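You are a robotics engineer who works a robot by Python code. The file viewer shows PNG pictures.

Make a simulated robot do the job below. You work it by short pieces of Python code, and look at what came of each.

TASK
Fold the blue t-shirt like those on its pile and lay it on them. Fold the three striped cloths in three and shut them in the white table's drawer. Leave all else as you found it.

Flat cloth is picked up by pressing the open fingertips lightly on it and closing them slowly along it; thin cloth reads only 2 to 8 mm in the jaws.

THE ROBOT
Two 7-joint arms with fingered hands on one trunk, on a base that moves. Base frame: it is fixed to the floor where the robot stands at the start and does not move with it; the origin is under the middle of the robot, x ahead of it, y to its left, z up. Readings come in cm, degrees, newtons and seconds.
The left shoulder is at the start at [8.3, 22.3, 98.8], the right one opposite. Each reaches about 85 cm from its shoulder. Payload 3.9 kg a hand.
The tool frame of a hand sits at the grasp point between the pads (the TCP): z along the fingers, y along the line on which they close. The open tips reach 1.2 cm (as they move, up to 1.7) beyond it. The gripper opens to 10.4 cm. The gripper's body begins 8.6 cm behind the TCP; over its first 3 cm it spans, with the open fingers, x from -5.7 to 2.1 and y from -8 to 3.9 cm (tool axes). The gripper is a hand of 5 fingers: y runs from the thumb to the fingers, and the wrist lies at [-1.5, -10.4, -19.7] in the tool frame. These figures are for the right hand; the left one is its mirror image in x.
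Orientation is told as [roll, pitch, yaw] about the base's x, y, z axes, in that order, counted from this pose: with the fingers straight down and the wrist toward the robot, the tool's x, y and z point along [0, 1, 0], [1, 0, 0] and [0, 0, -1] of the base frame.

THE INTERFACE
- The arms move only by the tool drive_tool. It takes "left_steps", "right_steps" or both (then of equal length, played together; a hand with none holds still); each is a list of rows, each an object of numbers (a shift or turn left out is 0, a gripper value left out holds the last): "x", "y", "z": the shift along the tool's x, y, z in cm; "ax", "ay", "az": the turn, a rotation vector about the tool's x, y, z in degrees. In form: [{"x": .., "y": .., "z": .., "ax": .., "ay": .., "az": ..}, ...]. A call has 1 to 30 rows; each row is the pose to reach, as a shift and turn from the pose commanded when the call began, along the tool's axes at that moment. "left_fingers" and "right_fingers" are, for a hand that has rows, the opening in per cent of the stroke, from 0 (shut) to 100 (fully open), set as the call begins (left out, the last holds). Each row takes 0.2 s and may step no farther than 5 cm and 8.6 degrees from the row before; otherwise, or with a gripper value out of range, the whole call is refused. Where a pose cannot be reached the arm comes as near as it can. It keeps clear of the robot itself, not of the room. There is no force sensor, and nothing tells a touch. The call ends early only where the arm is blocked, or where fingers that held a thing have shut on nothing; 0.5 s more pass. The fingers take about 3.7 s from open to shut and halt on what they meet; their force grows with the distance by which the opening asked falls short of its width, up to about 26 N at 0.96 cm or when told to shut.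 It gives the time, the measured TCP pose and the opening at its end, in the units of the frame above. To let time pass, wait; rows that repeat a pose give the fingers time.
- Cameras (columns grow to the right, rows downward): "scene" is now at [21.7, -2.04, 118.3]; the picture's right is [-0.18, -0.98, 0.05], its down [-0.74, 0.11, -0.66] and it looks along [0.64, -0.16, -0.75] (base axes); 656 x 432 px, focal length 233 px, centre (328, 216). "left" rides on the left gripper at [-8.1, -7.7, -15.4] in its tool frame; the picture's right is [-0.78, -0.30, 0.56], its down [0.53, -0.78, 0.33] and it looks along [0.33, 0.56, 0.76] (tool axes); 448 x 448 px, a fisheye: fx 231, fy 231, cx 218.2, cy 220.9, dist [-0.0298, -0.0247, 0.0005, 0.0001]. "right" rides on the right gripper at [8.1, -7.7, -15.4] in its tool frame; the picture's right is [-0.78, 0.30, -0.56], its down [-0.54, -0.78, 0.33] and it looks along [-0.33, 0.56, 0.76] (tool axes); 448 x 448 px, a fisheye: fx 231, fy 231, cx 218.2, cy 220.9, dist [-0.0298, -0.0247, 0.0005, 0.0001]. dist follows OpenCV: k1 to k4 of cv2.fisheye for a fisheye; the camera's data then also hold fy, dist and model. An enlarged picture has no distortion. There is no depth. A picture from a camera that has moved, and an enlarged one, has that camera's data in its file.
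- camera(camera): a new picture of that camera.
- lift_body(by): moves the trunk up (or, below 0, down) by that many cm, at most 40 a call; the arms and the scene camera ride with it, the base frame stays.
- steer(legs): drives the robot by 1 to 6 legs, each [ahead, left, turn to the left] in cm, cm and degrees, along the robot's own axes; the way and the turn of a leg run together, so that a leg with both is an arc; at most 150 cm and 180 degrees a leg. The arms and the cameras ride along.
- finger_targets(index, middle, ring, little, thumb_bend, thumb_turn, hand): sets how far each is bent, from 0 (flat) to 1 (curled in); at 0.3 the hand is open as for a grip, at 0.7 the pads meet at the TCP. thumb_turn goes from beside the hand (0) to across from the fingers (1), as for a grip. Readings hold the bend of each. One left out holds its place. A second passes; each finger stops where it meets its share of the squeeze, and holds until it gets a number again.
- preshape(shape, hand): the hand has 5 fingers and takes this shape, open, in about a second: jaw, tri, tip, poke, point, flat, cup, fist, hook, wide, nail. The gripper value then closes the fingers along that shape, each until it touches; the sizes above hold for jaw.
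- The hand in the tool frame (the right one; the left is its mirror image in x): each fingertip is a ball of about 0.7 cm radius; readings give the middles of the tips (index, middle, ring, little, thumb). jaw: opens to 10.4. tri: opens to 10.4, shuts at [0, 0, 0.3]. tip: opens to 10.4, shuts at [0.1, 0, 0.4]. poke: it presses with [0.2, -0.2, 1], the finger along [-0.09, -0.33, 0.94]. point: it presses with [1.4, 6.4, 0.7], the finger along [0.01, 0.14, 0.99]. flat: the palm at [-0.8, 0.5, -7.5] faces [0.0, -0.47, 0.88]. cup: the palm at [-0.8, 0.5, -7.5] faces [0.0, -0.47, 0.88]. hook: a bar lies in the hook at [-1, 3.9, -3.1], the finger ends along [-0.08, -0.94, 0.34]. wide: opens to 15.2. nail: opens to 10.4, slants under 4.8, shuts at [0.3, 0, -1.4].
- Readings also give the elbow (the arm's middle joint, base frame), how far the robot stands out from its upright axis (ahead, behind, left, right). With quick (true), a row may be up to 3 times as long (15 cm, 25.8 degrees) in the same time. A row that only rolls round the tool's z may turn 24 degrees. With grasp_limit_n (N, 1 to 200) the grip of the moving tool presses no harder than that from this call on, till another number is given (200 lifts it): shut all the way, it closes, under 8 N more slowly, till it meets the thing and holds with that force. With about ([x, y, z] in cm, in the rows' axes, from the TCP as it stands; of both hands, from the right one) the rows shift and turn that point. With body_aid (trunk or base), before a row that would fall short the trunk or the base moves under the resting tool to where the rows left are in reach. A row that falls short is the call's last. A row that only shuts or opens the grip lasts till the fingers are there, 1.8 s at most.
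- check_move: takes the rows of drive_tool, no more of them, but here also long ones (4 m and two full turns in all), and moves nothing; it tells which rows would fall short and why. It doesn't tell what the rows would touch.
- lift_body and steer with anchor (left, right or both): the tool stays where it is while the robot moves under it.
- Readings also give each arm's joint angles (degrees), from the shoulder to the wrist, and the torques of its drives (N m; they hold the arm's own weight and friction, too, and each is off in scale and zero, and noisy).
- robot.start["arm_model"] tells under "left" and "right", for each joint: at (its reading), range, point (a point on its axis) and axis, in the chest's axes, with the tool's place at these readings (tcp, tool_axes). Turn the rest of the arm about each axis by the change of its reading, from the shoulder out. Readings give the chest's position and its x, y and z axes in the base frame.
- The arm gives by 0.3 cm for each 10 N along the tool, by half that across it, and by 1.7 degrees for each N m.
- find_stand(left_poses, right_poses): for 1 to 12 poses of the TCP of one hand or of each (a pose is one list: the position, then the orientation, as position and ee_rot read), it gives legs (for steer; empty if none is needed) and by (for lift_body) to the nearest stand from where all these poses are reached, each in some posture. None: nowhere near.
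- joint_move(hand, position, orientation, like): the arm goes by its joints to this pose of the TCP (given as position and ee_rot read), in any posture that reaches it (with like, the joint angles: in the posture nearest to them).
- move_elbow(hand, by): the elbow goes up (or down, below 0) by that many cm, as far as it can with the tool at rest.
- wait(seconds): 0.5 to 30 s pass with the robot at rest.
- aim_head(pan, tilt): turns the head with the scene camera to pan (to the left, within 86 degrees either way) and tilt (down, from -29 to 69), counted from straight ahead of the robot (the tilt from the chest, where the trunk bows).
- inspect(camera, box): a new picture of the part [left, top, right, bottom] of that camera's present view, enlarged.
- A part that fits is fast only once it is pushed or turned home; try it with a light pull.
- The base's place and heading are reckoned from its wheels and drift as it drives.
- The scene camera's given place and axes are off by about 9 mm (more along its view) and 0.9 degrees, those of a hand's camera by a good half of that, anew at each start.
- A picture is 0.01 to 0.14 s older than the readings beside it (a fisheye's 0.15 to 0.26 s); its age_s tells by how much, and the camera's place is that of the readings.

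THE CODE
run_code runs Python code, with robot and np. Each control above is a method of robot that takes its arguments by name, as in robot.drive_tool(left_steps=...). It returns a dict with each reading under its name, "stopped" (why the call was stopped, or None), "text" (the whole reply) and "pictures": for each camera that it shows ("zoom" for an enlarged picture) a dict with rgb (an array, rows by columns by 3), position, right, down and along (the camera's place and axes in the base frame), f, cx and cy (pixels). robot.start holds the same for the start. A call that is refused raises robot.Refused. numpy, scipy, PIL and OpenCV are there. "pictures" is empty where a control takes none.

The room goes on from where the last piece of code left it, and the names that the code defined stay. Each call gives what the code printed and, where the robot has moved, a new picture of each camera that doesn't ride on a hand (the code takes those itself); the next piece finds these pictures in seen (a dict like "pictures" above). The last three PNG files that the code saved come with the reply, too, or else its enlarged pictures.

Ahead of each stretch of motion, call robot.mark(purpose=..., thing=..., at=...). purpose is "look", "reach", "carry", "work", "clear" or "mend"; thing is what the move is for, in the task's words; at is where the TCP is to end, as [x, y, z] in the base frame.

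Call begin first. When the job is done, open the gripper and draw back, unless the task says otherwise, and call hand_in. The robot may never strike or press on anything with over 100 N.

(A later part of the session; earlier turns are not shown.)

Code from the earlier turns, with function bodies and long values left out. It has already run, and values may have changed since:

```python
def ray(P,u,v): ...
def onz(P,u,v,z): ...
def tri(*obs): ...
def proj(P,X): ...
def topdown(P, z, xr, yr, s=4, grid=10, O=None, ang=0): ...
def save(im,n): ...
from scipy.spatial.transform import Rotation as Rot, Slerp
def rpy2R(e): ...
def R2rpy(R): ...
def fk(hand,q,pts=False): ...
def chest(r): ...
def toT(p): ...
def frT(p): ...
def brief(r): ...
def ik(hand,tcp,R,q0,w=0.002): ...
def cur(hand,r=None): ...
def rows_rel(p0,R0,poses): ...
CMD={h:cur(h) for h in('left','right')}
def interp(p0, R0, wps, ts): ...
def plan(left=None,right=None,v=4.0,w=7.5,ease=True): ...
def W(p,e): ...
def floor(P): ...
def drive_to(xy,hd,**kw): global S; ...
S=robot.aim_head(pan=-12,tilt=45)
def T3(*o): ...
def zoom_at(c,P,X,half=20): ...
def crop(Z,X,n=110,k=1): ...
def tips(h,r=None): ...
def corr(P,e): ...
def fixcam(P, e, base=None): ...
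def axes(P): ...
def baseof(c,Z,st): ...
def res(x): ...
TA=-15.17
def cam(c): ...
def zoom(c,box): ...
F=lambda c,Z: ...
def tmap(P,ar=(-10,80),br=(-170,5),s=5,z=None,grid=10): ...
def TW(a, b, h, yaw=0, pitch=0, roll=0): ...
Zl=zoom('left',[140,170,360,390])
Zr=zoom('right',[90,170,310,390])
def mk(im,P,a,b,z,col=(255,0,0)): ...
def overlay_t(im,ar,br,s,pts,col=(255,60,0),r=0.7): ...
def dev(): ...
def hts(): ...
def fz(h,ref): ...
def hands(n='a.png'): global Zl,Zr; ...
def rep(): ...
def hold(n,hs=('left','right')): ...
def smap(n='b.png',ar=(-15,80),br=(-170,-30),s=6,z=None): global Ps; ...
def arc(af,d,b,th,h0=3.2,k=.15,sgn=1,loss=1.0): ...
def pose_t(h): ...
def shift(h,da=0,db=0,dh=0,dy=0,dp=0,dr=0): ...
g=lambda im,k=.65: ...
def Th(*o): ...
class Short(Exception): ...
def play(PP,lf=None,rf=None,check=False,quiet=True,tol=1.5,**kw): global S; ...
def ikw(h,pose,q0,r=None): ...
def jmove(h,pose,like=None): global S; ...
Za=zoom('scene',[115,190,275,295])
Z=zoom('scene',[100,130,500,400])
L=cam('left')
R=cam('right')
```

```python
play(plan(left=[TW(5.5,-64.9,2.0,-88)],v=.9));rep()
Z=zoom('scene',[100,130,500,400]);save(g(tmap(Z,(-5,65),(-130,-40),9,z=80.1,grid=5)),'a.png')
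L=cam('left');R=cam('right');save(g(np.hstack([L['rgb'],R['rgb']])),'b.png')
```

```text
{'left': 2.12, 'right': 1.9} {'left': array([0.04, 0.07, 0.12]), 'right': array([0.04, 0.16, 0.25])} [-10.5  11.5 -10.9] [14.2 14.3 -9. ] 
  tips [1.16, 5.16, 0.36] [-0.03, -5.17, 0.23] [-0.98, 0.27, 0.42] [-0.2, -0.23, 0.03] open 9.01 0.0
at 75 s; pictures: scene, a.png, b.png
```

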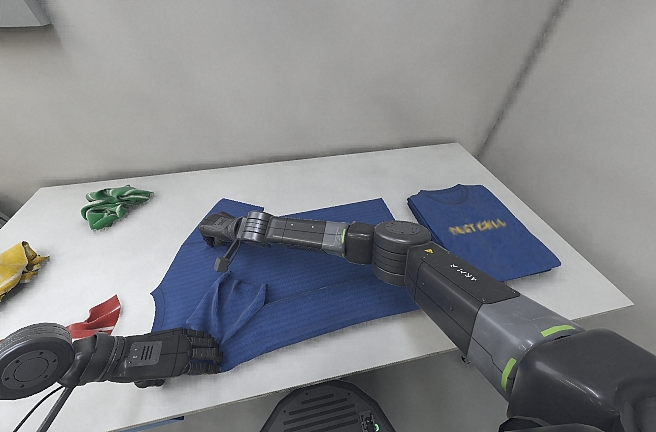

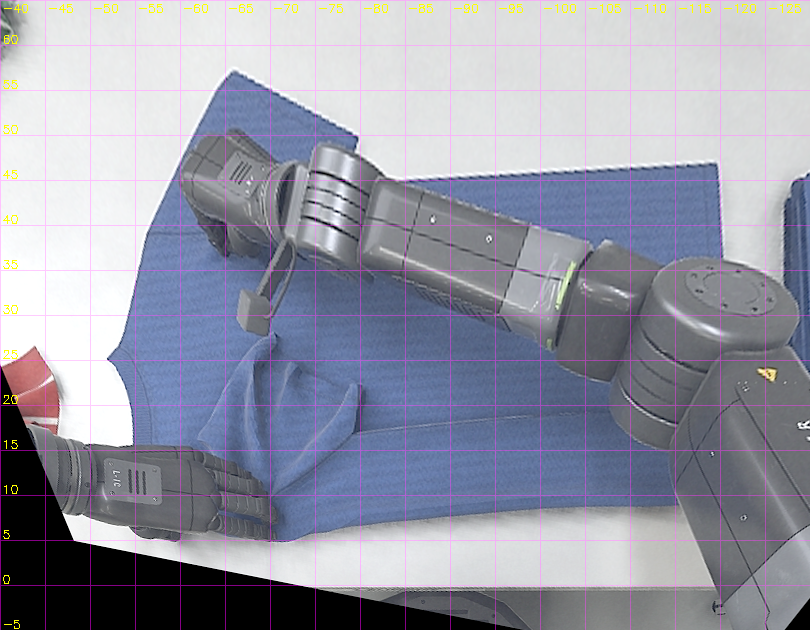

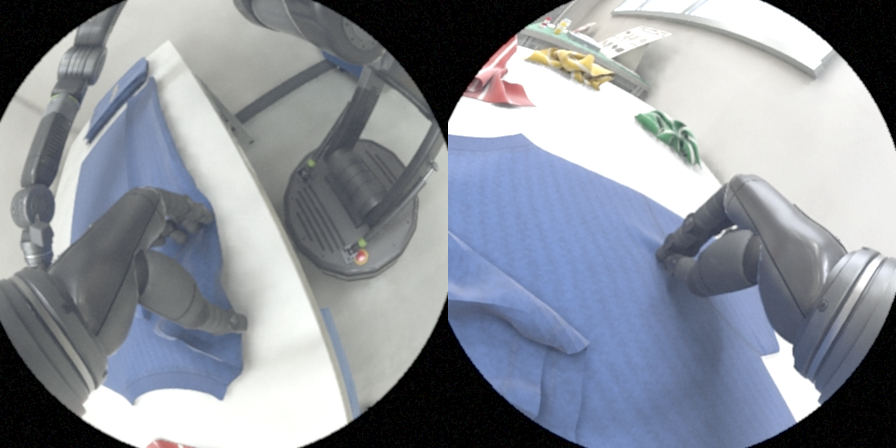

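```python
robot.mark(purpose='reach',thing='blue t-shirt',at=list(TW(44,-116,9)[0]))
play(plan(left=[TW(5.5,-64.9,7,-88),TW(28,-56,14,-45)],right=[TW(37,-67,7,55,-25),TW(43,-115,9,0,0)],v=[2.5,4.2]),lf=35,rf=35,quiet=False)
Z=zoom('scene',[100,130,500,400]);save(g(tmap(Z,(-5,65),(-130,-40),9,z=80.1,grid=5)),'a.png')
L=cam('left');R=cam('right');save(g(np.hstack([L['rgb'],R['rgb']])),'b.png')
Za=zoom('scene',[110,250,320,390]);save(g(Za['rgb']),'c.png')
```

```text
STOPPED clock: 76.7
left_position: [66.08, -56.58, 88.53]
left_ee_rot: [-0.1, 0.0, -89.5]
left_opening: 3.76
left_shape: jaw
left_bend: [0.56, 0.56, 0.56, 0.56, 0.54, 1.0]
left_fingertips: [[-0.61, 2.48, 0.44], [1.14, 2.49, 0.33], [2.7, 2.57, 0.12], [4.14, 2.81, -1.16], [0.01, -2.54, 0.22]]
left_joint angles: [32.5, 85.3, -42.1, 128.1, 102.9, -53.0, -42.2]
left_joint torques: [6.64, 7.63, 7.62, -0.53, 0.55, 0.14, -0.04]
left_elbow: [49.4, -22.3, 112.6]
right_position: [86.06, -83.04, 86.98]
right_ee_rot: [2.7, -17.4, 21.7]
right_opening: 3.76
right_shape: jaw
right_bend: [0.56, 0.56, 0.56, 0.56, 0.55,
t 76.7 stopped stopped in row 7 (left hand): the held thing left the tool; the commanded pose is now the measured one base [29.31, -73.78, -15.2] chest [28.06, -73.15, 115.56] bow 3.1 travel [-27.1, 12.1] out [63.0, 38.0, 62.0, 39.0]
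  left [66.08, -56.58, 88.53] [-0.1, 0.0, -89.5] open 3.76 q [32.5, 85.3, -42.1, 128.1, 102.9, -53.0, -42.2] elbow [49.4, -22.3, 112.6]
  right [86.06, -83.04, 86.98] [2.7, -17.4, 21.7] open 3.76 q [67.0, 20.7, -76.2, 88.0, 37.2, -44.4, 38.9] elbow [50.7, -112.71, 102.1]
Traceback (most recent call last):
  File "code45", line 3, in <module>
    play(plan(left=[TW(5.5,-64.9,7,-88),TW(28,-56,14,-45)],right=[TW(37,-67,7,55,-25),TW(43,-115,9,0,0)],v=[2.5,4.2]),lf=35,rf=35,quiet=False)
    ~~~~^^^^^^^^^^^^^^^^^^^^^^^^^^^^^^^^^^^^^^^^^^^^^^^^^^^^^^^^^^^^^^^^^^^^^^^^^^^^^^^^^^^^^^^^^^^^^^^^^^^^^^^^^^^^^^^^^^^^^^^^^^^^^^^^^^^^^^
  File "code33", line 16, in play
    CMD.update({h:cur(h) for h in PP});brief(S);raise Short('ended short '+str(bad)+S['text'][:400])
                                                ^^^^^^^^^^^^^^^^^^^^^^^^^^^^^^^^^^^^^^^^^^^^^^^^^^^^
Short: ended short ['left', 'right']clock: 76.7
left_position: [66.08, -56.58, 88.53]
left_ee_rot: [-0.1, 0.0, -89.5]
left_opening: 3.76
left_shape: jaw
left_bend: [0.56, 0.56, 0.56, 0.56, 0.54, 1.0]
left_fingertips: [[-0.61, 2.48, 0.44], [1.14, 2.49, 0.33], [2.7, 2.57, 0.12], [4.14, 2.81, -1.16], [0.01, -2.54, 0.22]]
left_joint angles: [32.5, 85.3, -42.1, 128.1, 102.9, -53.0, -42.2]
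left_joint torques: [6.64, 7.63, 7.62, -0.53, 0.5
at 77 s; pictures: scene
```

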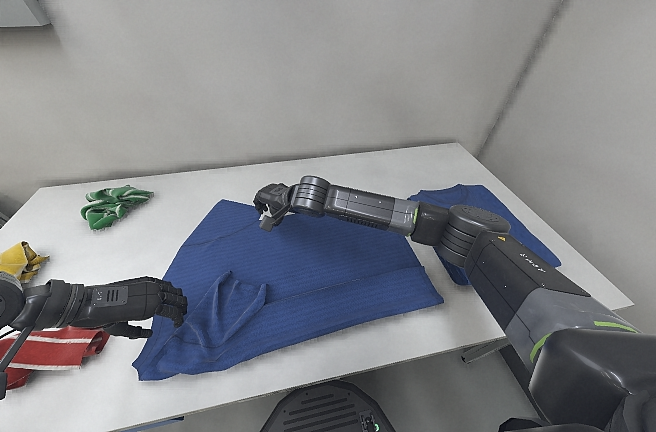

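```python
play(plan(left=[TW(28,-56,14,-45)],right=[TW(43,-115,9,0,0)],v=4.2),quiet=False)
Z=zoom('scene',[100,130,500,400]);save(g(tmap(Z,(-5,65),(-130,-40),9,z=80.1,grid=5)),'a.png')
L=cam('left');R=cam('right');save(g(np.hstack([L['rgb'],R['rgb']])),'b.png')
Za=zoom('scene',[110,250,320,390]);save(g(Za['rgb']),'c.png')
```

```text
t 79.1 stopped None base [29.31, -73.78, -15.2] chest [28.07, -73.29, 115.52] bow 3.2 travel [-27.1, 12.1] out [68.0, 38.0, 60.0, 52.0]
  left [82.35, -55.02, 93.37] [0.2, 0.0, -60.2] open 3.6 q [48.1, 69.5, -38.6, 105.5, 89.0, -66.1, -18.2] elbow [55.3, -26.3, 107.5]
  right [81.35, -115.85, 88.26] [0.3, 0.1, -15.0] open 3.76 q [71.7, 46.5, -70.2, 85.1, 52.3, -62.8, 40.7] elbow [41.7, -123.5, 107.3]
at 79 s; pictures: scene, a.png, b.png, c.png
```

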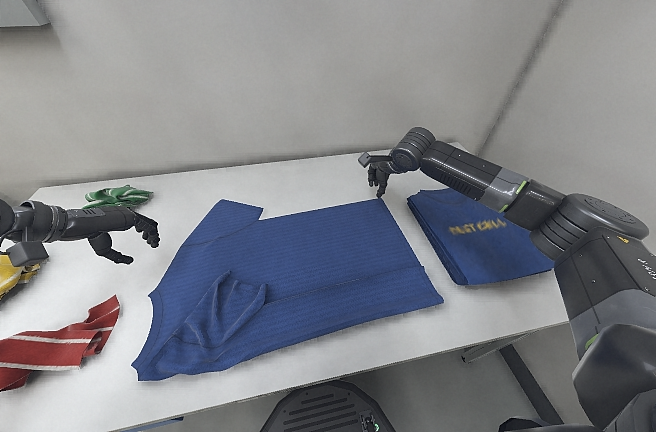

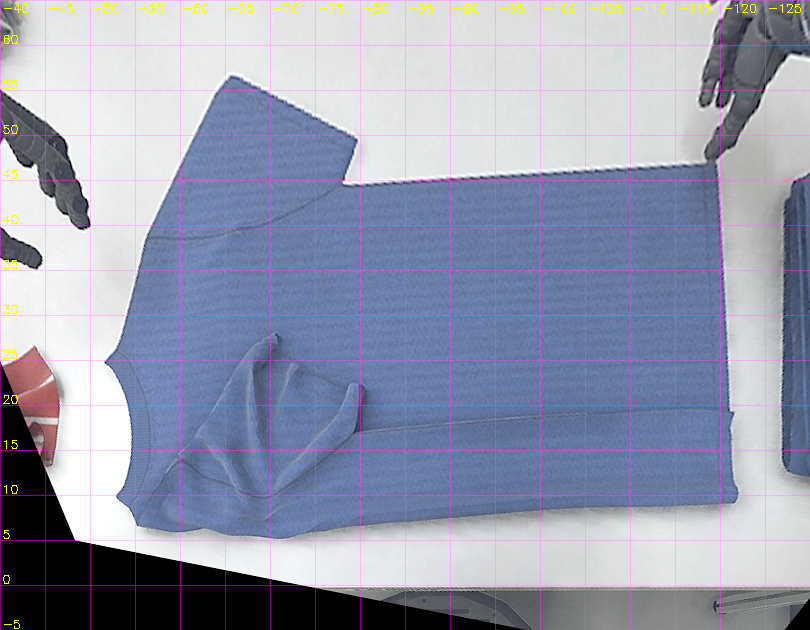

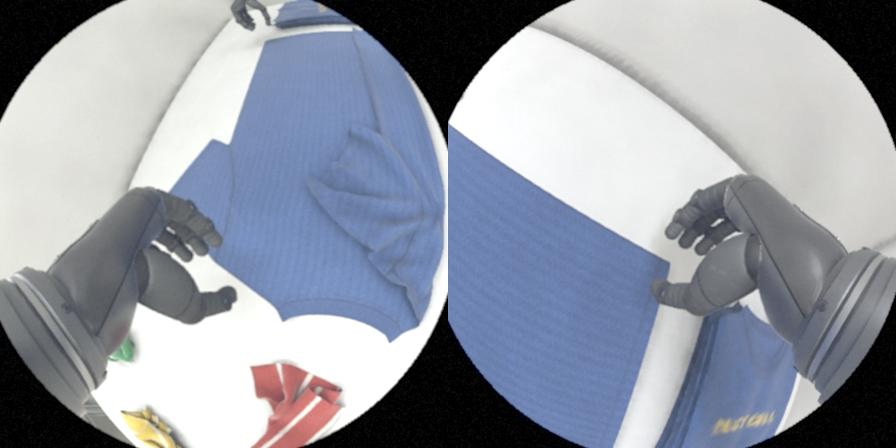

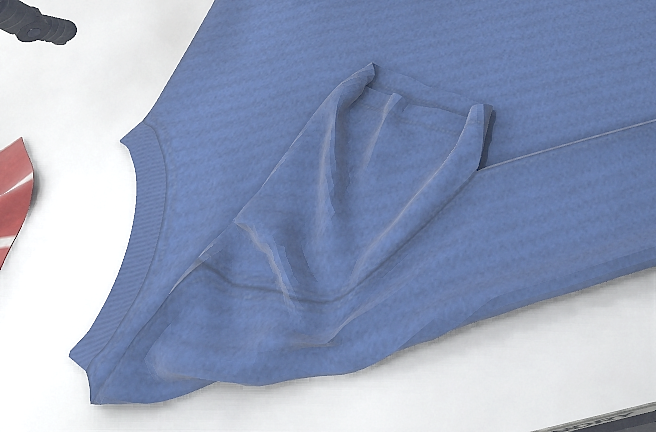

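```python
robot.mark(purpose='reach',thing='blue t-shirt',at=list(TW(53.7,-69.4,1.9)[0]))
play(plan(left=[TW(53.3,-69.2,4,-27),TW(53.7,-69.4,2.6,-27)],right=[TW(45.9,-116.7,4,4),TW(45.95,-116.7,2.6,4)],v=[3.5,1]),lf=40,rf=40,quiet=False)
hands()
def tipmap(h,Z,z=80.05,n=10,s=20):
    t=toT(CMD[h][0]);ar=(t[0]-n,t[0]+n);br=(t[1]-n,t[1]+n)
    return overlay_t(g(tmap(Z,ar,br,s,z=z,grid=5)),ar,br,s,tips(h)[[0,1,2,4]])
save(np.hstack([tipmap('left',Zl),tipmap('right',Zr)]),'b.png')
```

```text
t 82.7 stopped None base [29.31, -73.79, -15.2] chest [28.21, -73.47, 115.52] bow 3.3 travel [-27.1, 12.1] out [79.0, 38.0, 35.0, 50.0]
  left [103.73, -74.62, 81.93] [0.1, 0.1, -42.3] open 4.12 q [71.8, 12.4, -48.7, 27.7, 62.6, -52.0, -23.5] elbow [68.6, -55.5, 104.9]
  right [83.72, -118.21, 81.86] [0.2, 0.1, -11.1] open 4.12 q [67.4, 41.9, -70.5, 71.3, 54.5, -51.9, 29.4] elbow [43.1, -121.8, 104.8]
at 83 s; pictures: scene, a.png, b.png
```

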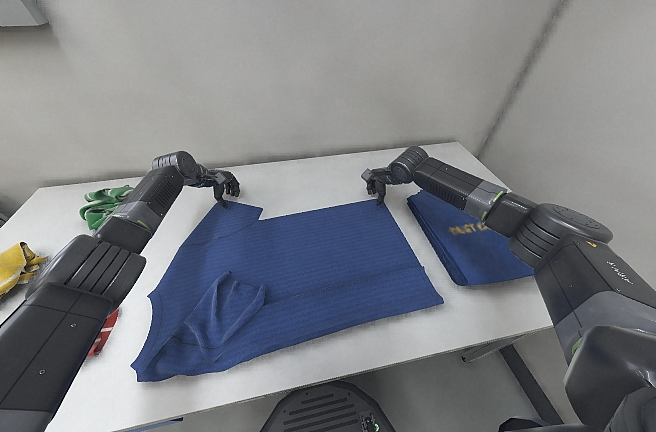

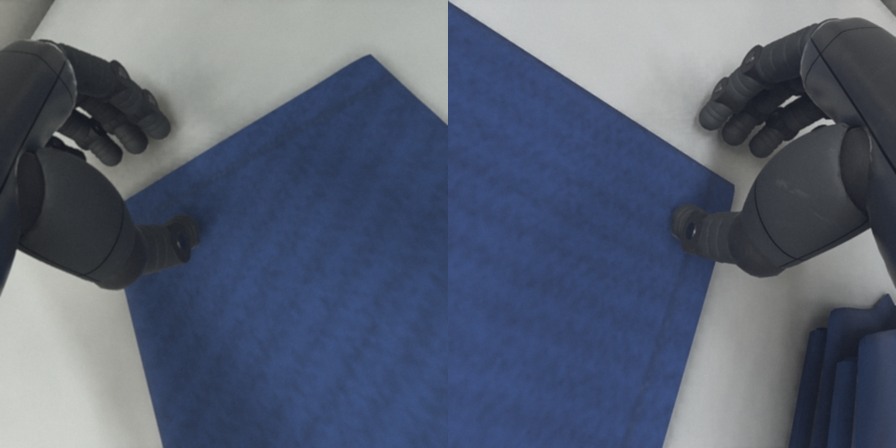

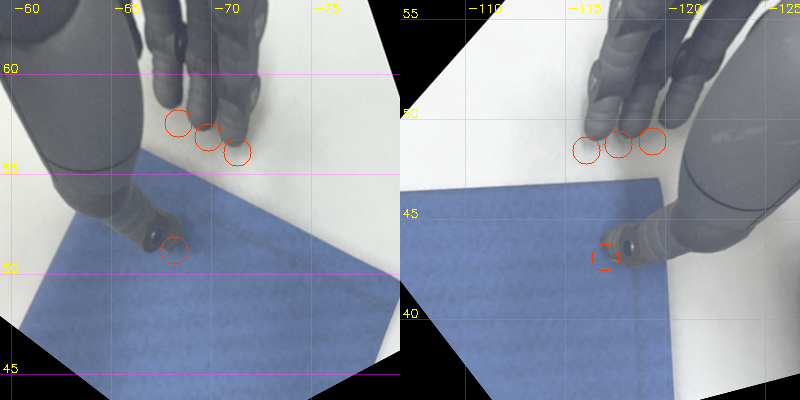

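```python
play(plan(left=[TW(53.7,-69.4,1.4,-27)],right=[TW(45.95,-116.7,1.4,4)],v=.7));ref=S;rep()
play(hold(8),lf=0,rf=0);rep()
robot.mark(purpose='work',thing='blue t-shirt',at=list(TW(52.7,-69.4,5)[0]))
play(plan(left=[TW(53,-69.4,5,-27)],right=[TW(45.3,-116.7,4.5,4)],v=1.2));rep()
hands('b.png');Z=zoom('scene',[100,130,500,400]);save(g(tmap(Z,(-5,65),(-130,-40),9,z=80.1,grid=5)),'a.png')
```

```text
{'left': 1.88, 'right': 1.93} {'left': array([-0.03, -0.09,  0.48]), 'right': array([-0.03, -0.05,  0.53])} [0. 0. 0.] [0. 0. 0.] 
  tips [1.07, 2.87, 0.38] [0.03, -2.83, 0.35] [-1.06, 2.79, 0.36] [-0.01, -2.92, 0.1] open 4.16 4.22
{'left': 1.9, 'right': 1.91} {'left': array([-0.04, -0.16,  0.5 ]), 'right': array([0.02, 0.04, 0.51])} [ 1.1  0.8 -1.5] [-2.4 -0.1  1.3] 
  tips [1.09, -0.04, 0.42] [0.06, -0.92, 0.2] [-1.16, -0.2, 0.36] [0.03, -1.14, 0.17] open 0.0 0.0
{'left': 5.05, 'right': 4.5} {'left': array([ 0.04, -0.06,  0.05]), 'right': array([-0.02, -0.04,  0.  ])} [-1.3  0.5  7. ] [-2.2 -0.2  8.5] 
  tips [1.09, 0.1, 0.47] [0.11, -0.76, 0.21] [-1.16, -0.2, 0.36] [0.07, -0.86, 0.18] open 0.0 0.0
at 89 s; pictures: scene, b.png, a.png
```

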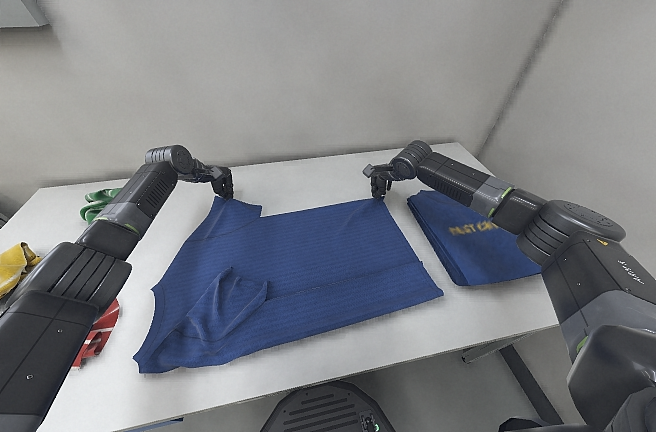

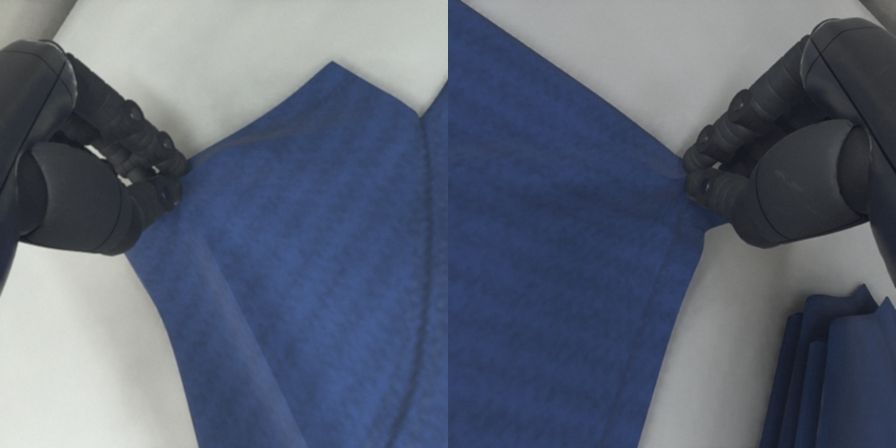

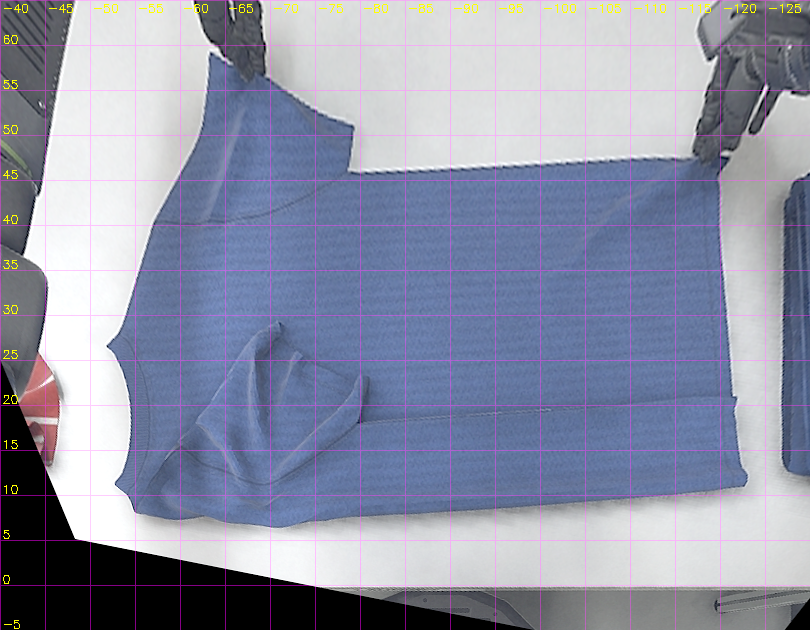

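```python
Lw=[];Rw=[]
for th in (25,50,75,100,125,150,170):
    f=th/180;c=(1-np.cos(np.radians(th)))/2
    Lw.append(TW(*arc(34.8,18.6,-69.4-2.5*c,th,h0=2.8,sgn=-1),-27+42*f,-10*f));Rw.append(TW(*arc(37.7,7.6,-116.7-1*c,th,h0=3.2,sgn=-1),4,-25*f))
PP=plan(left=Lw,right=Rw,v=2.0,w=6)
robot.mark(purpose='work',thing='blue t-shirt',at=list(Lw[-1][0]))
play(PP,quiet=False)
hands('b.png');Z=zoom('scene',[100,130,500,400]);save(g(tmap(Z,(-5,65),(-130,-40),9,z=80.1,grid=5)),'a.png')
L=cam('left');R=cam('right');save(g(np.hstack([L['rgb'],R['rgb']])),'c.png')
```

```text
t 94.9 stopped None base [29.31, -73.78, -15.2] chest [27.94, -73.4, 115.56] bow 3.1 travel [-27.1, 12.1] out [53.0, 38.0, 51.0, 60.0]
  left [68.48, -67.69, 85.03] [0.3, -9.3, -2.6] open 0.0 q [40.7, 44.1, -68.4, 140.9, 4.8, -105.6, 83.6] elbow [58.5, -36.2, 96.2]
  right [69.38, -115.37, 83.55] [-0.1, -23.3, -11.2] open 0.0 q [41.6, 70.0, -65.7, 117.6, 2.6, -42.7, 78.0] elbow [26.4, -127.3, 105.8]
at 96 s; pictures: scene, b.png, a.png, c.png
```

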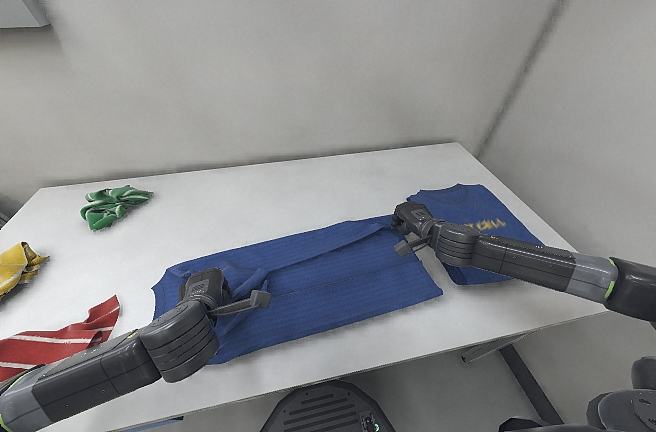

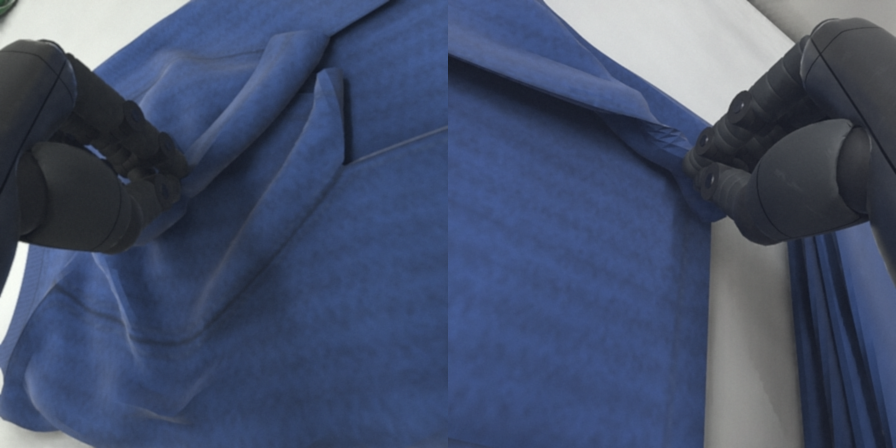

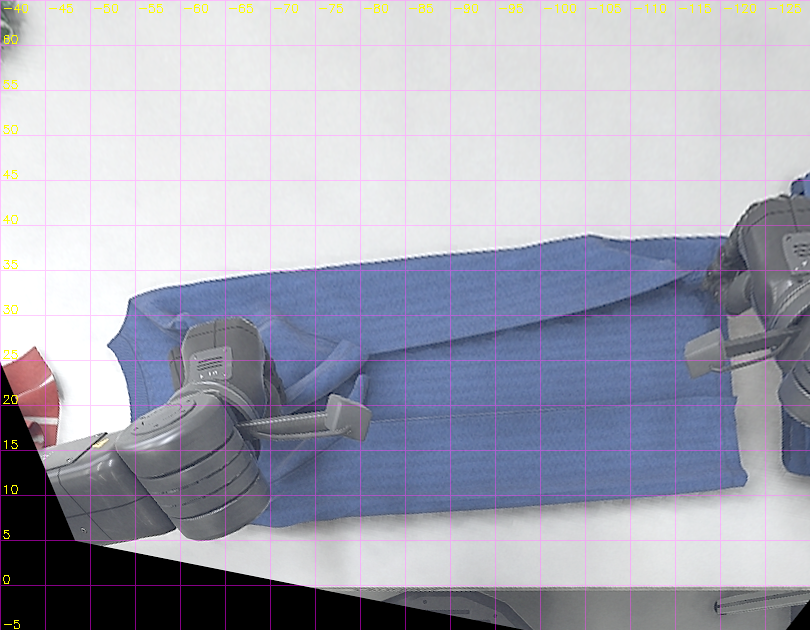

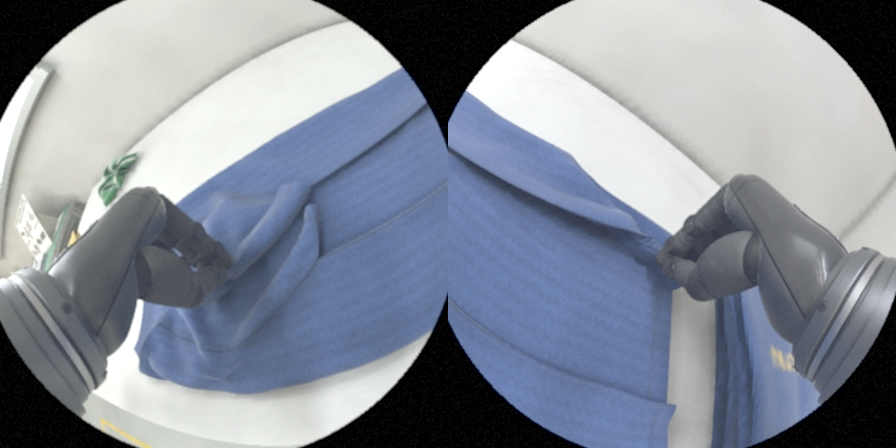

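```python
print(np.round(pose_t('left'),1),np.round(pose_t('right'),1))
play(plan(left=[shift('left',-.8,0,-1.0)],right=[shift('right',-1.6,0,-1.1,0,15)],v=1,w=5))
robot.mark(purpose='clear',thing='blue t-shirt',at=list(TW(22,-117,8)[0]))
play(hold(3),lf=40,rf=40)
r0=pose_t('right')
play(plan(left=[shift('left',0,0,2),shift('left',2,6,7,-20,5),shift('left',6,14,10,-50,9)],right=[TW(r0[0]-2,r0[1],2.7,4,3),TW(r0[0]-7,r0[1]-.3,2.7,4,3),TW(r0[0]-8,r0[1],9,4,0)],v=[1.2,1.6,3]),quiet=False)
Z=zoom('scene',[100,170,500,400]);save(g(tmap(Z,(-5,50),(-130,-40),9,z=80.5,grid=5)),'a.png')
save(g(Z['rgb']),'b.png')
L=cam('left');R=cam('right');save(g(np.hstack([L['rgb'],R['rgb']])),'c.png')
```

```text
[ 17.9 -71.9   5.8  12.7  -9.4  -0. ] [  31.3 -117.7    4.3    4.   -23.6   -0. ]
Traceback (most recent call last):
  File "code50", line 7, in <module>
    play(plan(left=[shift('left',0,0,2),shift('left',2,6,7,-20,5),shift('left',6,14,10,-50,9)],right=[TW(r0[0]-2,r0[1],2.7,4,3),TW(r0[0]-7,r0[1]-.3,2.7,4,3),TW(r0[0]-8,r0[1],9,4,0)],v=[1.2,1.6,3]),quiet=False)
    ~~~~^^^^^^^^^^^^^^^^^^^^^^^^^^^^^^^^^^^^^^^^^^^^^^^^^^^^^^^^^^^^^^^^^^^^^^^^^^^^^^^^^^^^^^^^^^^^^^^^^^^^^^^^^^^^^^^^^^^^^^^^^^^^^^^^^^^^^^^^^^^^^^^^^^^^^^^^^^^^^^^^^^^^^^^^^^^^^^^^^^^^^^^^^^^^^^^^^^^^^^^^^
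  File "code33", line 11, in play
    if 'every row is in reach' not in r['text']: raise Short('NOT MOVED: '+r['text'].split('\nleft fingertips')[0].split('\nright fingertips')[0])
                                                 ^^^^^^^^^^^^^^^^^^^^^^^^^^^^^^^^^^^^^^^^^^^^^^^^^^^^^^^^^^^^^^^^^^^^^^^^^^^^^^^^^^^^^^^^^^^^^^^^^
Short: NOT MOVED: left hand would fall short: row 4, 5, 6, 7 (row 4: joint 4 at its end (1 is at the shoulder); short by 1.6 cm and 4.0 degrees; another posture of the arm reaches the last pose; with body_aid the robot looks for a place from which the rows are in reach)
at 102 s; pictures: scene
```

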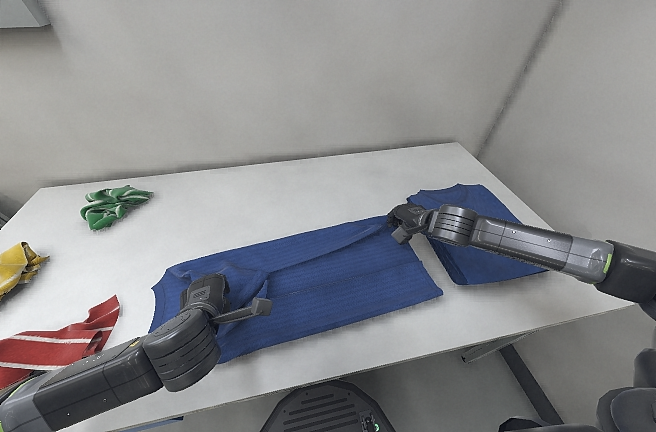

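```python
hands('d.png')
play(plan(left=[shift('left',1,0,2.5,-3,6),shift('left',5,5,7,-20,9),shift('left',10,14,10,-50,9)],right=[TW(r0[0]-2,r0[1],2.7,4,3),TW(r0[0]-7,r0[1]-.3,2.7,4,3),TW(r0[0]-8,r0[1],9,4,0)],v=[1.2,1.6,3]),quiet=False)
Z=zoom('scene',[100,170,500,400]);save(g(tmap(Z,(-5,50),(-130,-40),9,z=80.5,grid=5)),'a.png')
save(g(Z['rgb']),'b.png')
L=cam('left');R=cam('right');save(g(np.hstack([L['rgb'],R['rgb']])),'c.png')
```

```text
t 105.2 stopped None base [29.31, -73.78, -15.2] chest [27.94, -73.32, 115.57] bow 3.1 travel [-27.1, 12.1] out [52.0, 38.0, 60.0, 61.0]
  left [80.98, -56.54, 94.08] [0.2, -0.3, -52.6] open 4.36 q [53.6, 72.5, -46.5, 112.3, 83.3, -61.8, -2.9] elbow [55.0, -25.6, 109.3]
  right [60.14, -112.79, 88.24] [0.1, 0.0, -11.4] open 3.99 q [55.5, 79.1, -65.7, 131.3, 46.3, -61.5, 56.6] elbow [24.2, -128.4, 111.2]
at 105 s; pictures: scene, a.png, b.png, c.png
```

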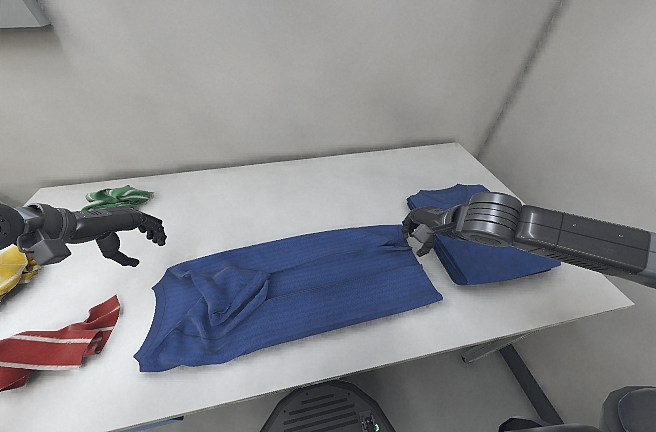

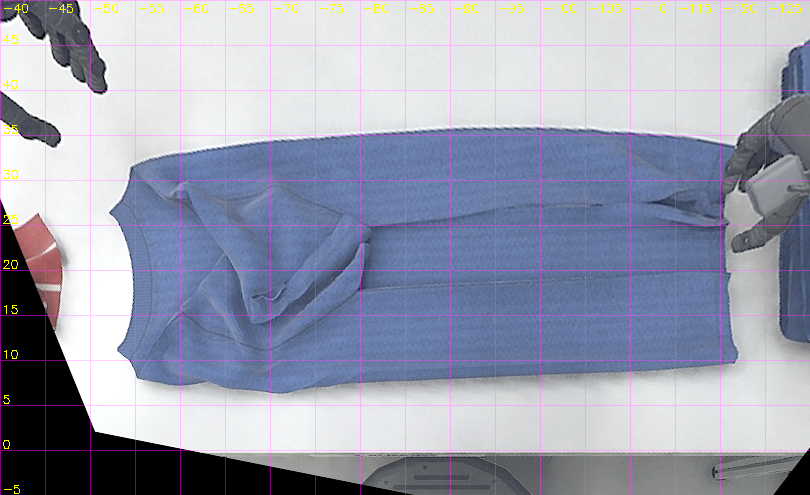

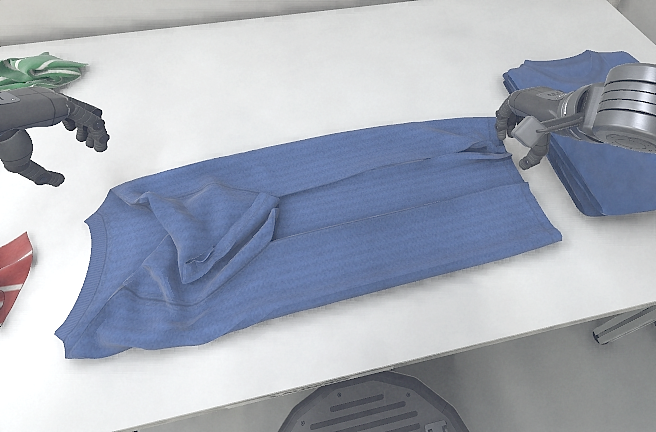

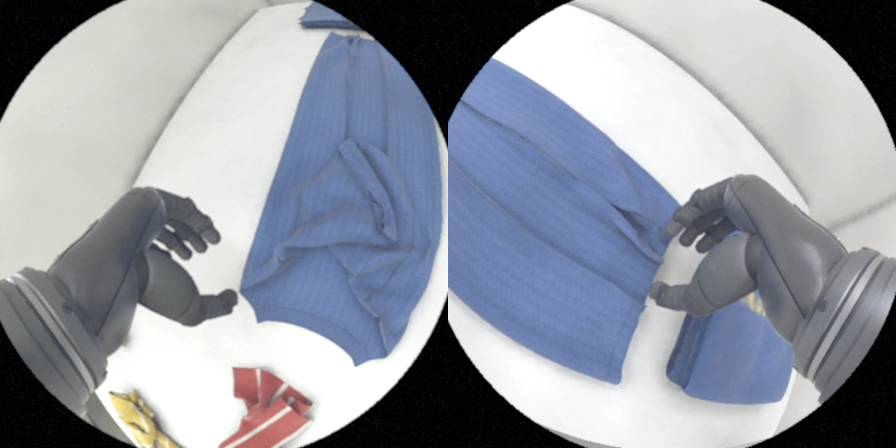

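```python
Za=zoom('scene',[130,240,300,375]);Zb=zoom('left',[240,130,430,320]);Zc=zoom('right',[110,150,250,290]);Zd=zoom('scene',[350,215,450,281])
save(g(Za['rgb']),'a.png');save(np.hstack([g(Zb['rgb']),g(Zc['rgb'])]),'b.png');save(g(Zd['rgb']),'c.png')
```

```text
at 105 s; pictures: a.png, b.png, c.png
```

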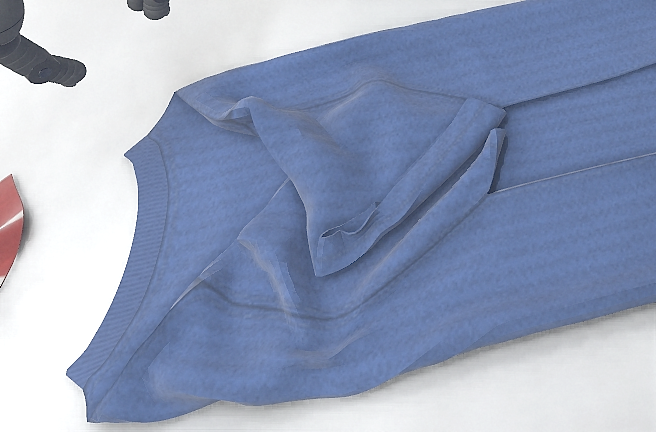

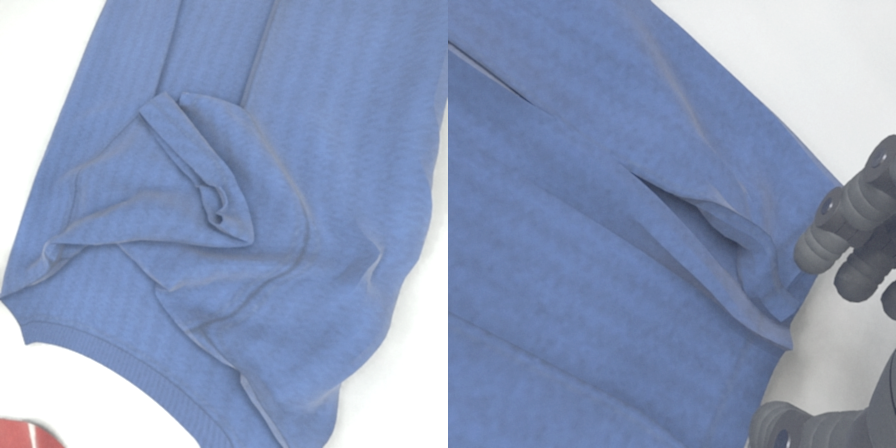

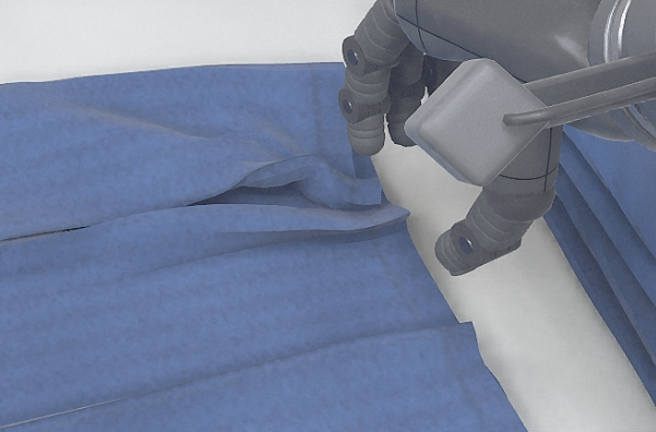

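```python
print('tip',Th((Za,316,276),(Zb,252,243)),'cuff',Th((Za,470,98),(Zb,141,108)),'roll',Th((Za,240,104),(Zb,45,250)),'cuffmid',Th((Za,379,204),(Zb,198,184)))
print('far shoulder',Th((Za,176,92),(Zb,1,298)),'neckF',Th((Za,124,154),(Zb,25,343)))
print('pleat end',Th((Zd,410,214),(Zc,792-448,349)),'near flap corner',toT(onz(Zd,471,322,80.5)),'far flap corner',Th((Zd,381,205),(Zc,779-448,321)))
def fake(ab,hd=0):
    # chest reading as it would be with the base at table coords ab and heading hd (relative to the table)
    x,y,h=S['robot x, y, heading'];cp,cR=chest(S);Rz=Rot.from_euler('z',TA+hd-h,degrees=True).as_matrix();b=frT(ab)
    return {'chest position':Rz@(cp-[x,y,0])+[b[0],b[1],0],'chest axes':(Rz@cR).T}
def rel(pose,ab,hd=0):
    # the pose that stands to the present base as 'pose' stands to a base at ab,hd
    x,y,h=S['robot x, y, heading'];Rz=Rot.from_euler('z',h-TA-hd,degrees=True).as_matrix();b=frT(ab)
    return (Rz@(pose[0]-[b[0],b[1],0])+[x,y,0],Rz@pose[1])
def chk(left=None,right=None,v=4):
    return play(plan(left=left,right=right,v=v),check=True)
for nearL in (True,False):
    aL,aR=(13,31) if nearL else (31,13)
    B1=(-20,-101);B2=(-20,-75)
    Lw=[rel(TW(aL,-120,6,-85),B1),rel(TW(aL,-120,1.5,-85),B1),rel(TW(aL,-101,28,-85),B1),rel(TW(aL-2,-55,5,-85),B2)]
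    Rw=[rel(TW(aR,-120,6,85),B1),rel(TW(aR,-120,1.5,85),B1),rel(TW(aR,-101,28,85),B1),rel(TW(aR-2,-55,5,85),B2)]
    print(nearL);chk(Lw,Rw)
```

```text
tip (array([ 13.8, -68.5,   2.5]), [0.12, 0.12]) cuff (array([ 24.9, -78.9,   3.3]), [0.06, 0.06]) roll (array([ 27.3, -61.8,   4.3]), [0.17, 0.17]) cuffmid (array([ 18.2, -72.3,   2.4]), [0.18, 0.18])
far shoulder (array([ 31.1, -55. ,   1.7]), [0.01, 0.01]) neckF (array([ 26.4, -52.3,   1.4]), [0.17, 0.17])
pleat end (array([  24.6, -120.6,    2.1]), [0.04, 0.04]) near flap corner [  19.69 -121.21   80.5 ] far flap corner (array([  25.2, -119.4,    2.4]), [0.05, 0.05])
True
every row is in reach
False
every row is in reach
at 105 s; pictures: scene
```

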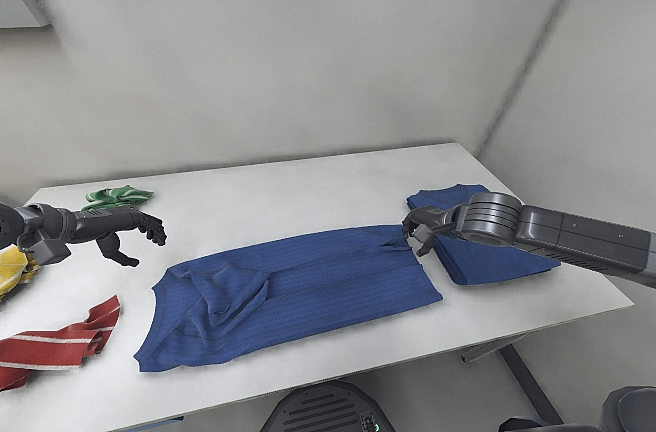

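```python
robot.mark(purpose='reach',thing='blue t-shirt',at=list(TW(13,-120.5,2.2)[0]))
drive_to(frT([-20,-101]),TA)
Z=zoom('scene',[40,170,460,400]);save(g(tmap(Z,(-5,50),(-135,-45),9,z=80.5,grid=5)),'a.png')
play(plan(left=[TW(29.5,-112,9,-80),TW(29.5,-119.3,4.5,-87)],right=[TW(14,-122,8,75),TW(13,-120.3,4.5,88)],v=[4.2,2.5]),lf=45,rf=45,quiet=False)
hands('c.png');save(np.hstack([tipmap('left',Zl,z=80.4),tipmap('right',Zr,z=80.4)]),'b.png')
```

```text
t 107.0 stopped None base [24.07, -86.25, -15.2] chest [22.78, -85.51, 115.58] bow 3.1 travel [-27.1, 12.1] out [52.0, 38.0, 60.0, 61.0]
  left [75.81, -68.76, 94.09] [0.3, -0.3, -52.5] open 4.36 q [53.6, 72.5, -46.5, 112.3, 83.2, -61.8, -2.7] elbow [49.9, -37.8, 109.3]
  right [54.95, -124.96, 88.21] [0.1, 0.0, -11.4] open 3.99 q [55.5, 79.1, -65.7, 131.3, 46.3, -61.6, 56.6] elbow [19.0, -140.5, 111.2]
t 111.0 stopped None base [24.07, -86.24, -15.2] chest [22.86, -85.68, 115.61] bow 3.1 travel [-27.1, 12.1] out [56.0, 38.0, 28.0, 59.0]
  left [67.32, -116.3, 83.82] [-0.3, -0.2, -102.1] open 4.65 q [70.2, -5.7, -72.5, 55.6, 80.6, -60.6, -34.7] elbow [60.2, -77.8, 103.4]
  right [51.15, -113.01, 83.76] [0.1, -0.3, 72.8] open 4.52 q [56.4, 67.9, -71.0, 120.9, 96.6, -55.2, -45.7] elbow [24.2, -139.6, 107.6]
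at 111 s; pictures: scene, a.png, c.png, b.png
```

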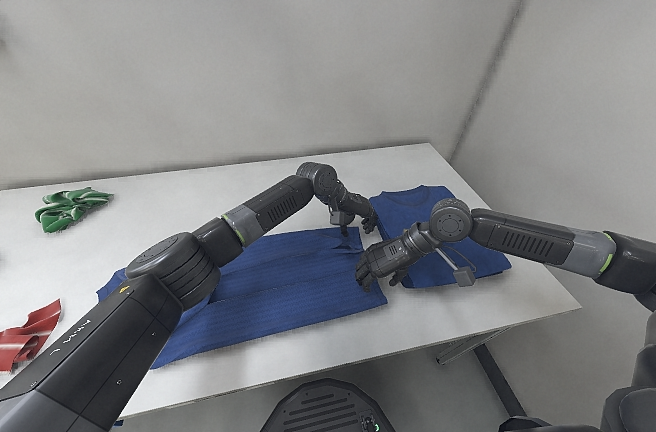

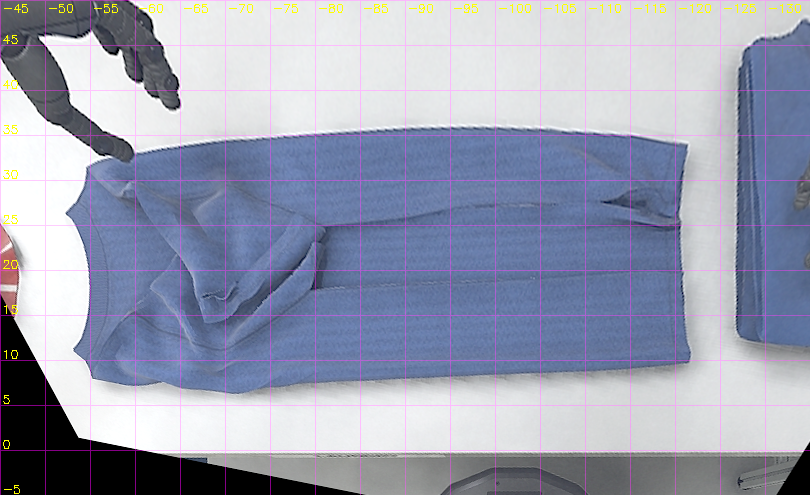

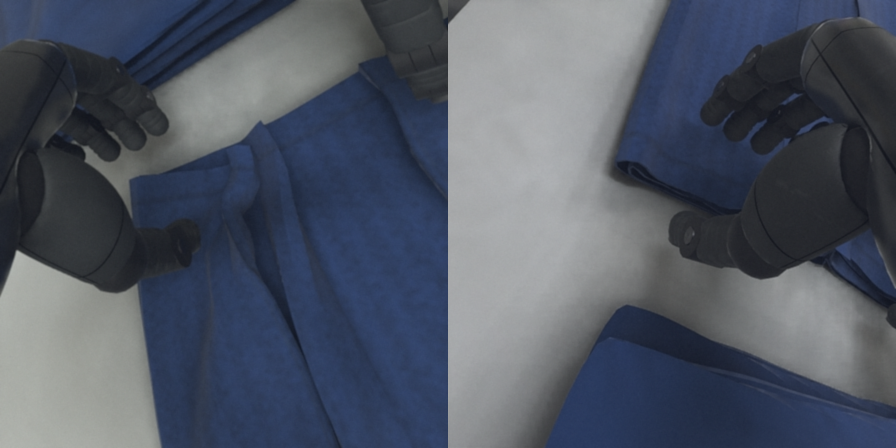

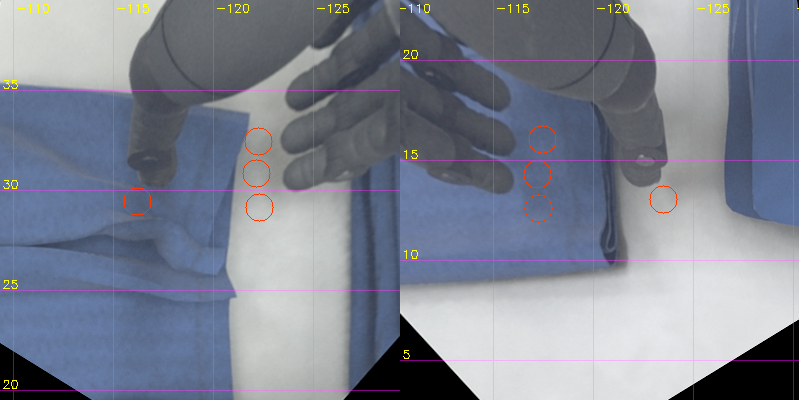

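```python
play(plan(left=[TW(30.4,-119.4,2.8,-88,4),TW(30.4,-119.4,1.45,-88,4)],right=[TW(12.8,-119.9,2.8,90,-4),TW(12.8,-119.9,1.45,90,-4)],v=[1.5,.7]));ref=S;rep()
play(hold(9),lf=0,rf=0);rep()
robot.mark(purpose='work',thing='blue t-shirt',at=list(TW(33,-117,6)[0]))
play(plan(left=[TW(30.4,-119.4,3.5,-88,2),TW(33.3,-117.5,6,-87,0)],right=[TW(12.8,-119.9,3.5,90,-2),TW(13.3,-118.2,6,90,0)],v=1.2));rep()
hands('b.png');L=cam('left');R=cam('right');save(g(np.hstack([L['rgb'],R['rgb']])),'c.png')
Z=zoom('scene',[240,170,460,340]);save(g(Z['rgb']),'a.png')
```

```text
{'left': 2.01, 'right': 2.06} {'left': array([-0.07,  0.01,  0.56]), 'right': array([ 0.12, -0.07,  0.61])} [0. 0. 0.] [0. 0. 0.] 
  tips [1.17, 3.0, 0.44] [0.03, -3.06, 0.22] [-1.12, 3.06, 0.31] [-0.06, -3.21, 0.34] open 4.62 4.82
{'left': 1.97, 'right': 2.06} {'left': array([-0.04,  0.09,  0.52]), 'right': array([0.21, 0.04, 0.61])} [ 0.9 -2.4  0.9] [-3.5 -3.4  2. ] 
  tips [1.07, 0.24, 0.52] [-0.02, -1.48, 0.25] [-1.07, -0.02, 0.33] [-0.02, -1.73, 0.33] open 0.0 0.0
{'left': 6.02, 'right': 6.0} {'left': array([0.04, 0.02, 0.02]), 'right': array([0.03, 0.03, 0.  ])} [ 1.5 -0.   9.7] [-1.  -1.8 14. ] 
  tips [1.07, 0.24, 0.52] [-0.02, -1.48, 0.25] [-0.97, -0.01, 0.45] [-0.02, -1.73, 0.33] open 0.0 0.0
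at 119 s; pictures: scene, b.png, c.png, a.png
```

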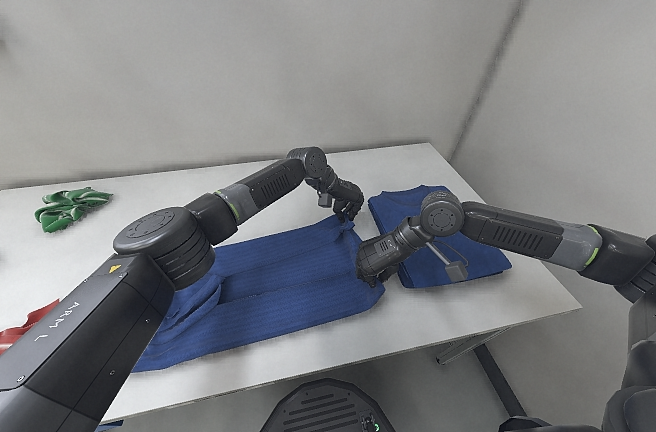

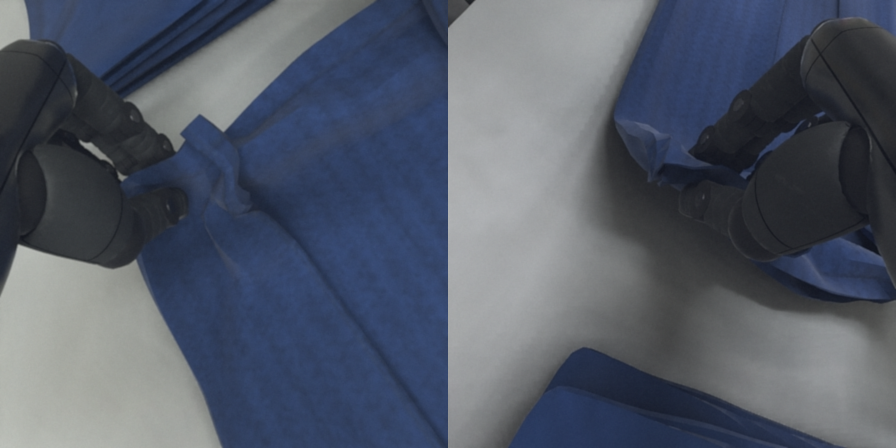

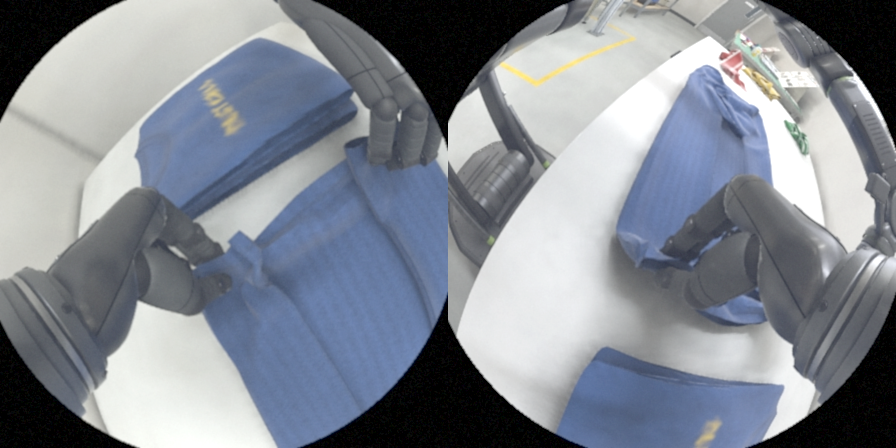

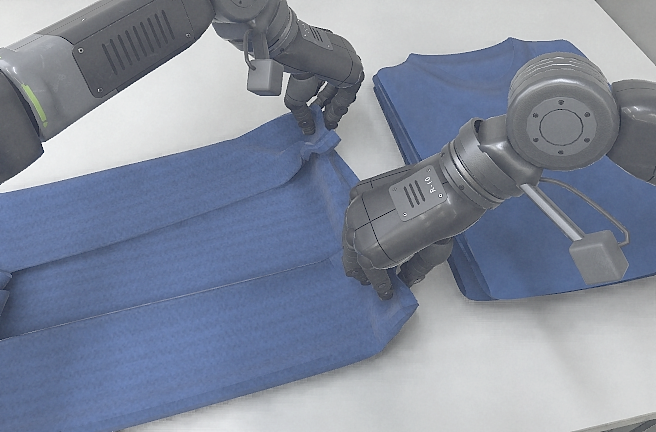

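```python
robot.mark(purpose='work',thing='blue t-shirt',at=list(TW(30.2,-59,4)[0]))
def two(ac,b,h,sep=21,pit=0,yl=-87,yr=90): return TW(ac+sep/2,b,h,yl,-pit),TW(ac-sep/2,b-.7,h,yr,pit)
wp=[two(23.2,-114,13),two(22.8,-108,21.5),two(22.4,-102,27.5)]
play(plan(left=[w[0] for w in wp],right=[w[1] for w in wp],v=2.5))
drive_to(frT([-21.3,-76]),TA)
print(np.round(pose_t('left'),1),np.round(pose_t('right'),1))
Z=zoom('scene',[100,130,560,420]);save(g(Z['rgb']),'a.png');save(g(tmap(Z,(-5,50),(-110,-35),9,z=80.3,grid=5)),'b.png')
L=cam('left');R=cam('right');save(g(np.hstack([L['rgb'],R['rgb']])),'c.png')
```

```text
t 124.7 stopped None base [29.51, -60.75, -15.2] chest [28.37, -60.22, 115.65] bow 3.2 travel [-27.1, 12.0] out [59.0, 38.0, 39.0, 47.0]
  left [80.53, -75.05, 106.85] [-0.1, -0.1, -102.1] open 0.0 q [96.8, 19.1, -74.6, 70.2, 108.9, -76.2, -35.1] elbow [70.5, -39.4, 118.1]
  right [60.03, -70.31, 106.77] [0.1, 0.1, 75.0] open 0.0 q [90.0, 35.1, -63.7, 121.5, 102.5, -75.2, -1.9] elbow [48.5, -106.8, 114.9]
[ 31.5 -76.   27.6 -86.9  -0.1  -0.1] [ 10.5 -76.7  27.5  90.2   0.1   0.1]
at 125 s; pictures: scene, a.png, b.png, c.png
```

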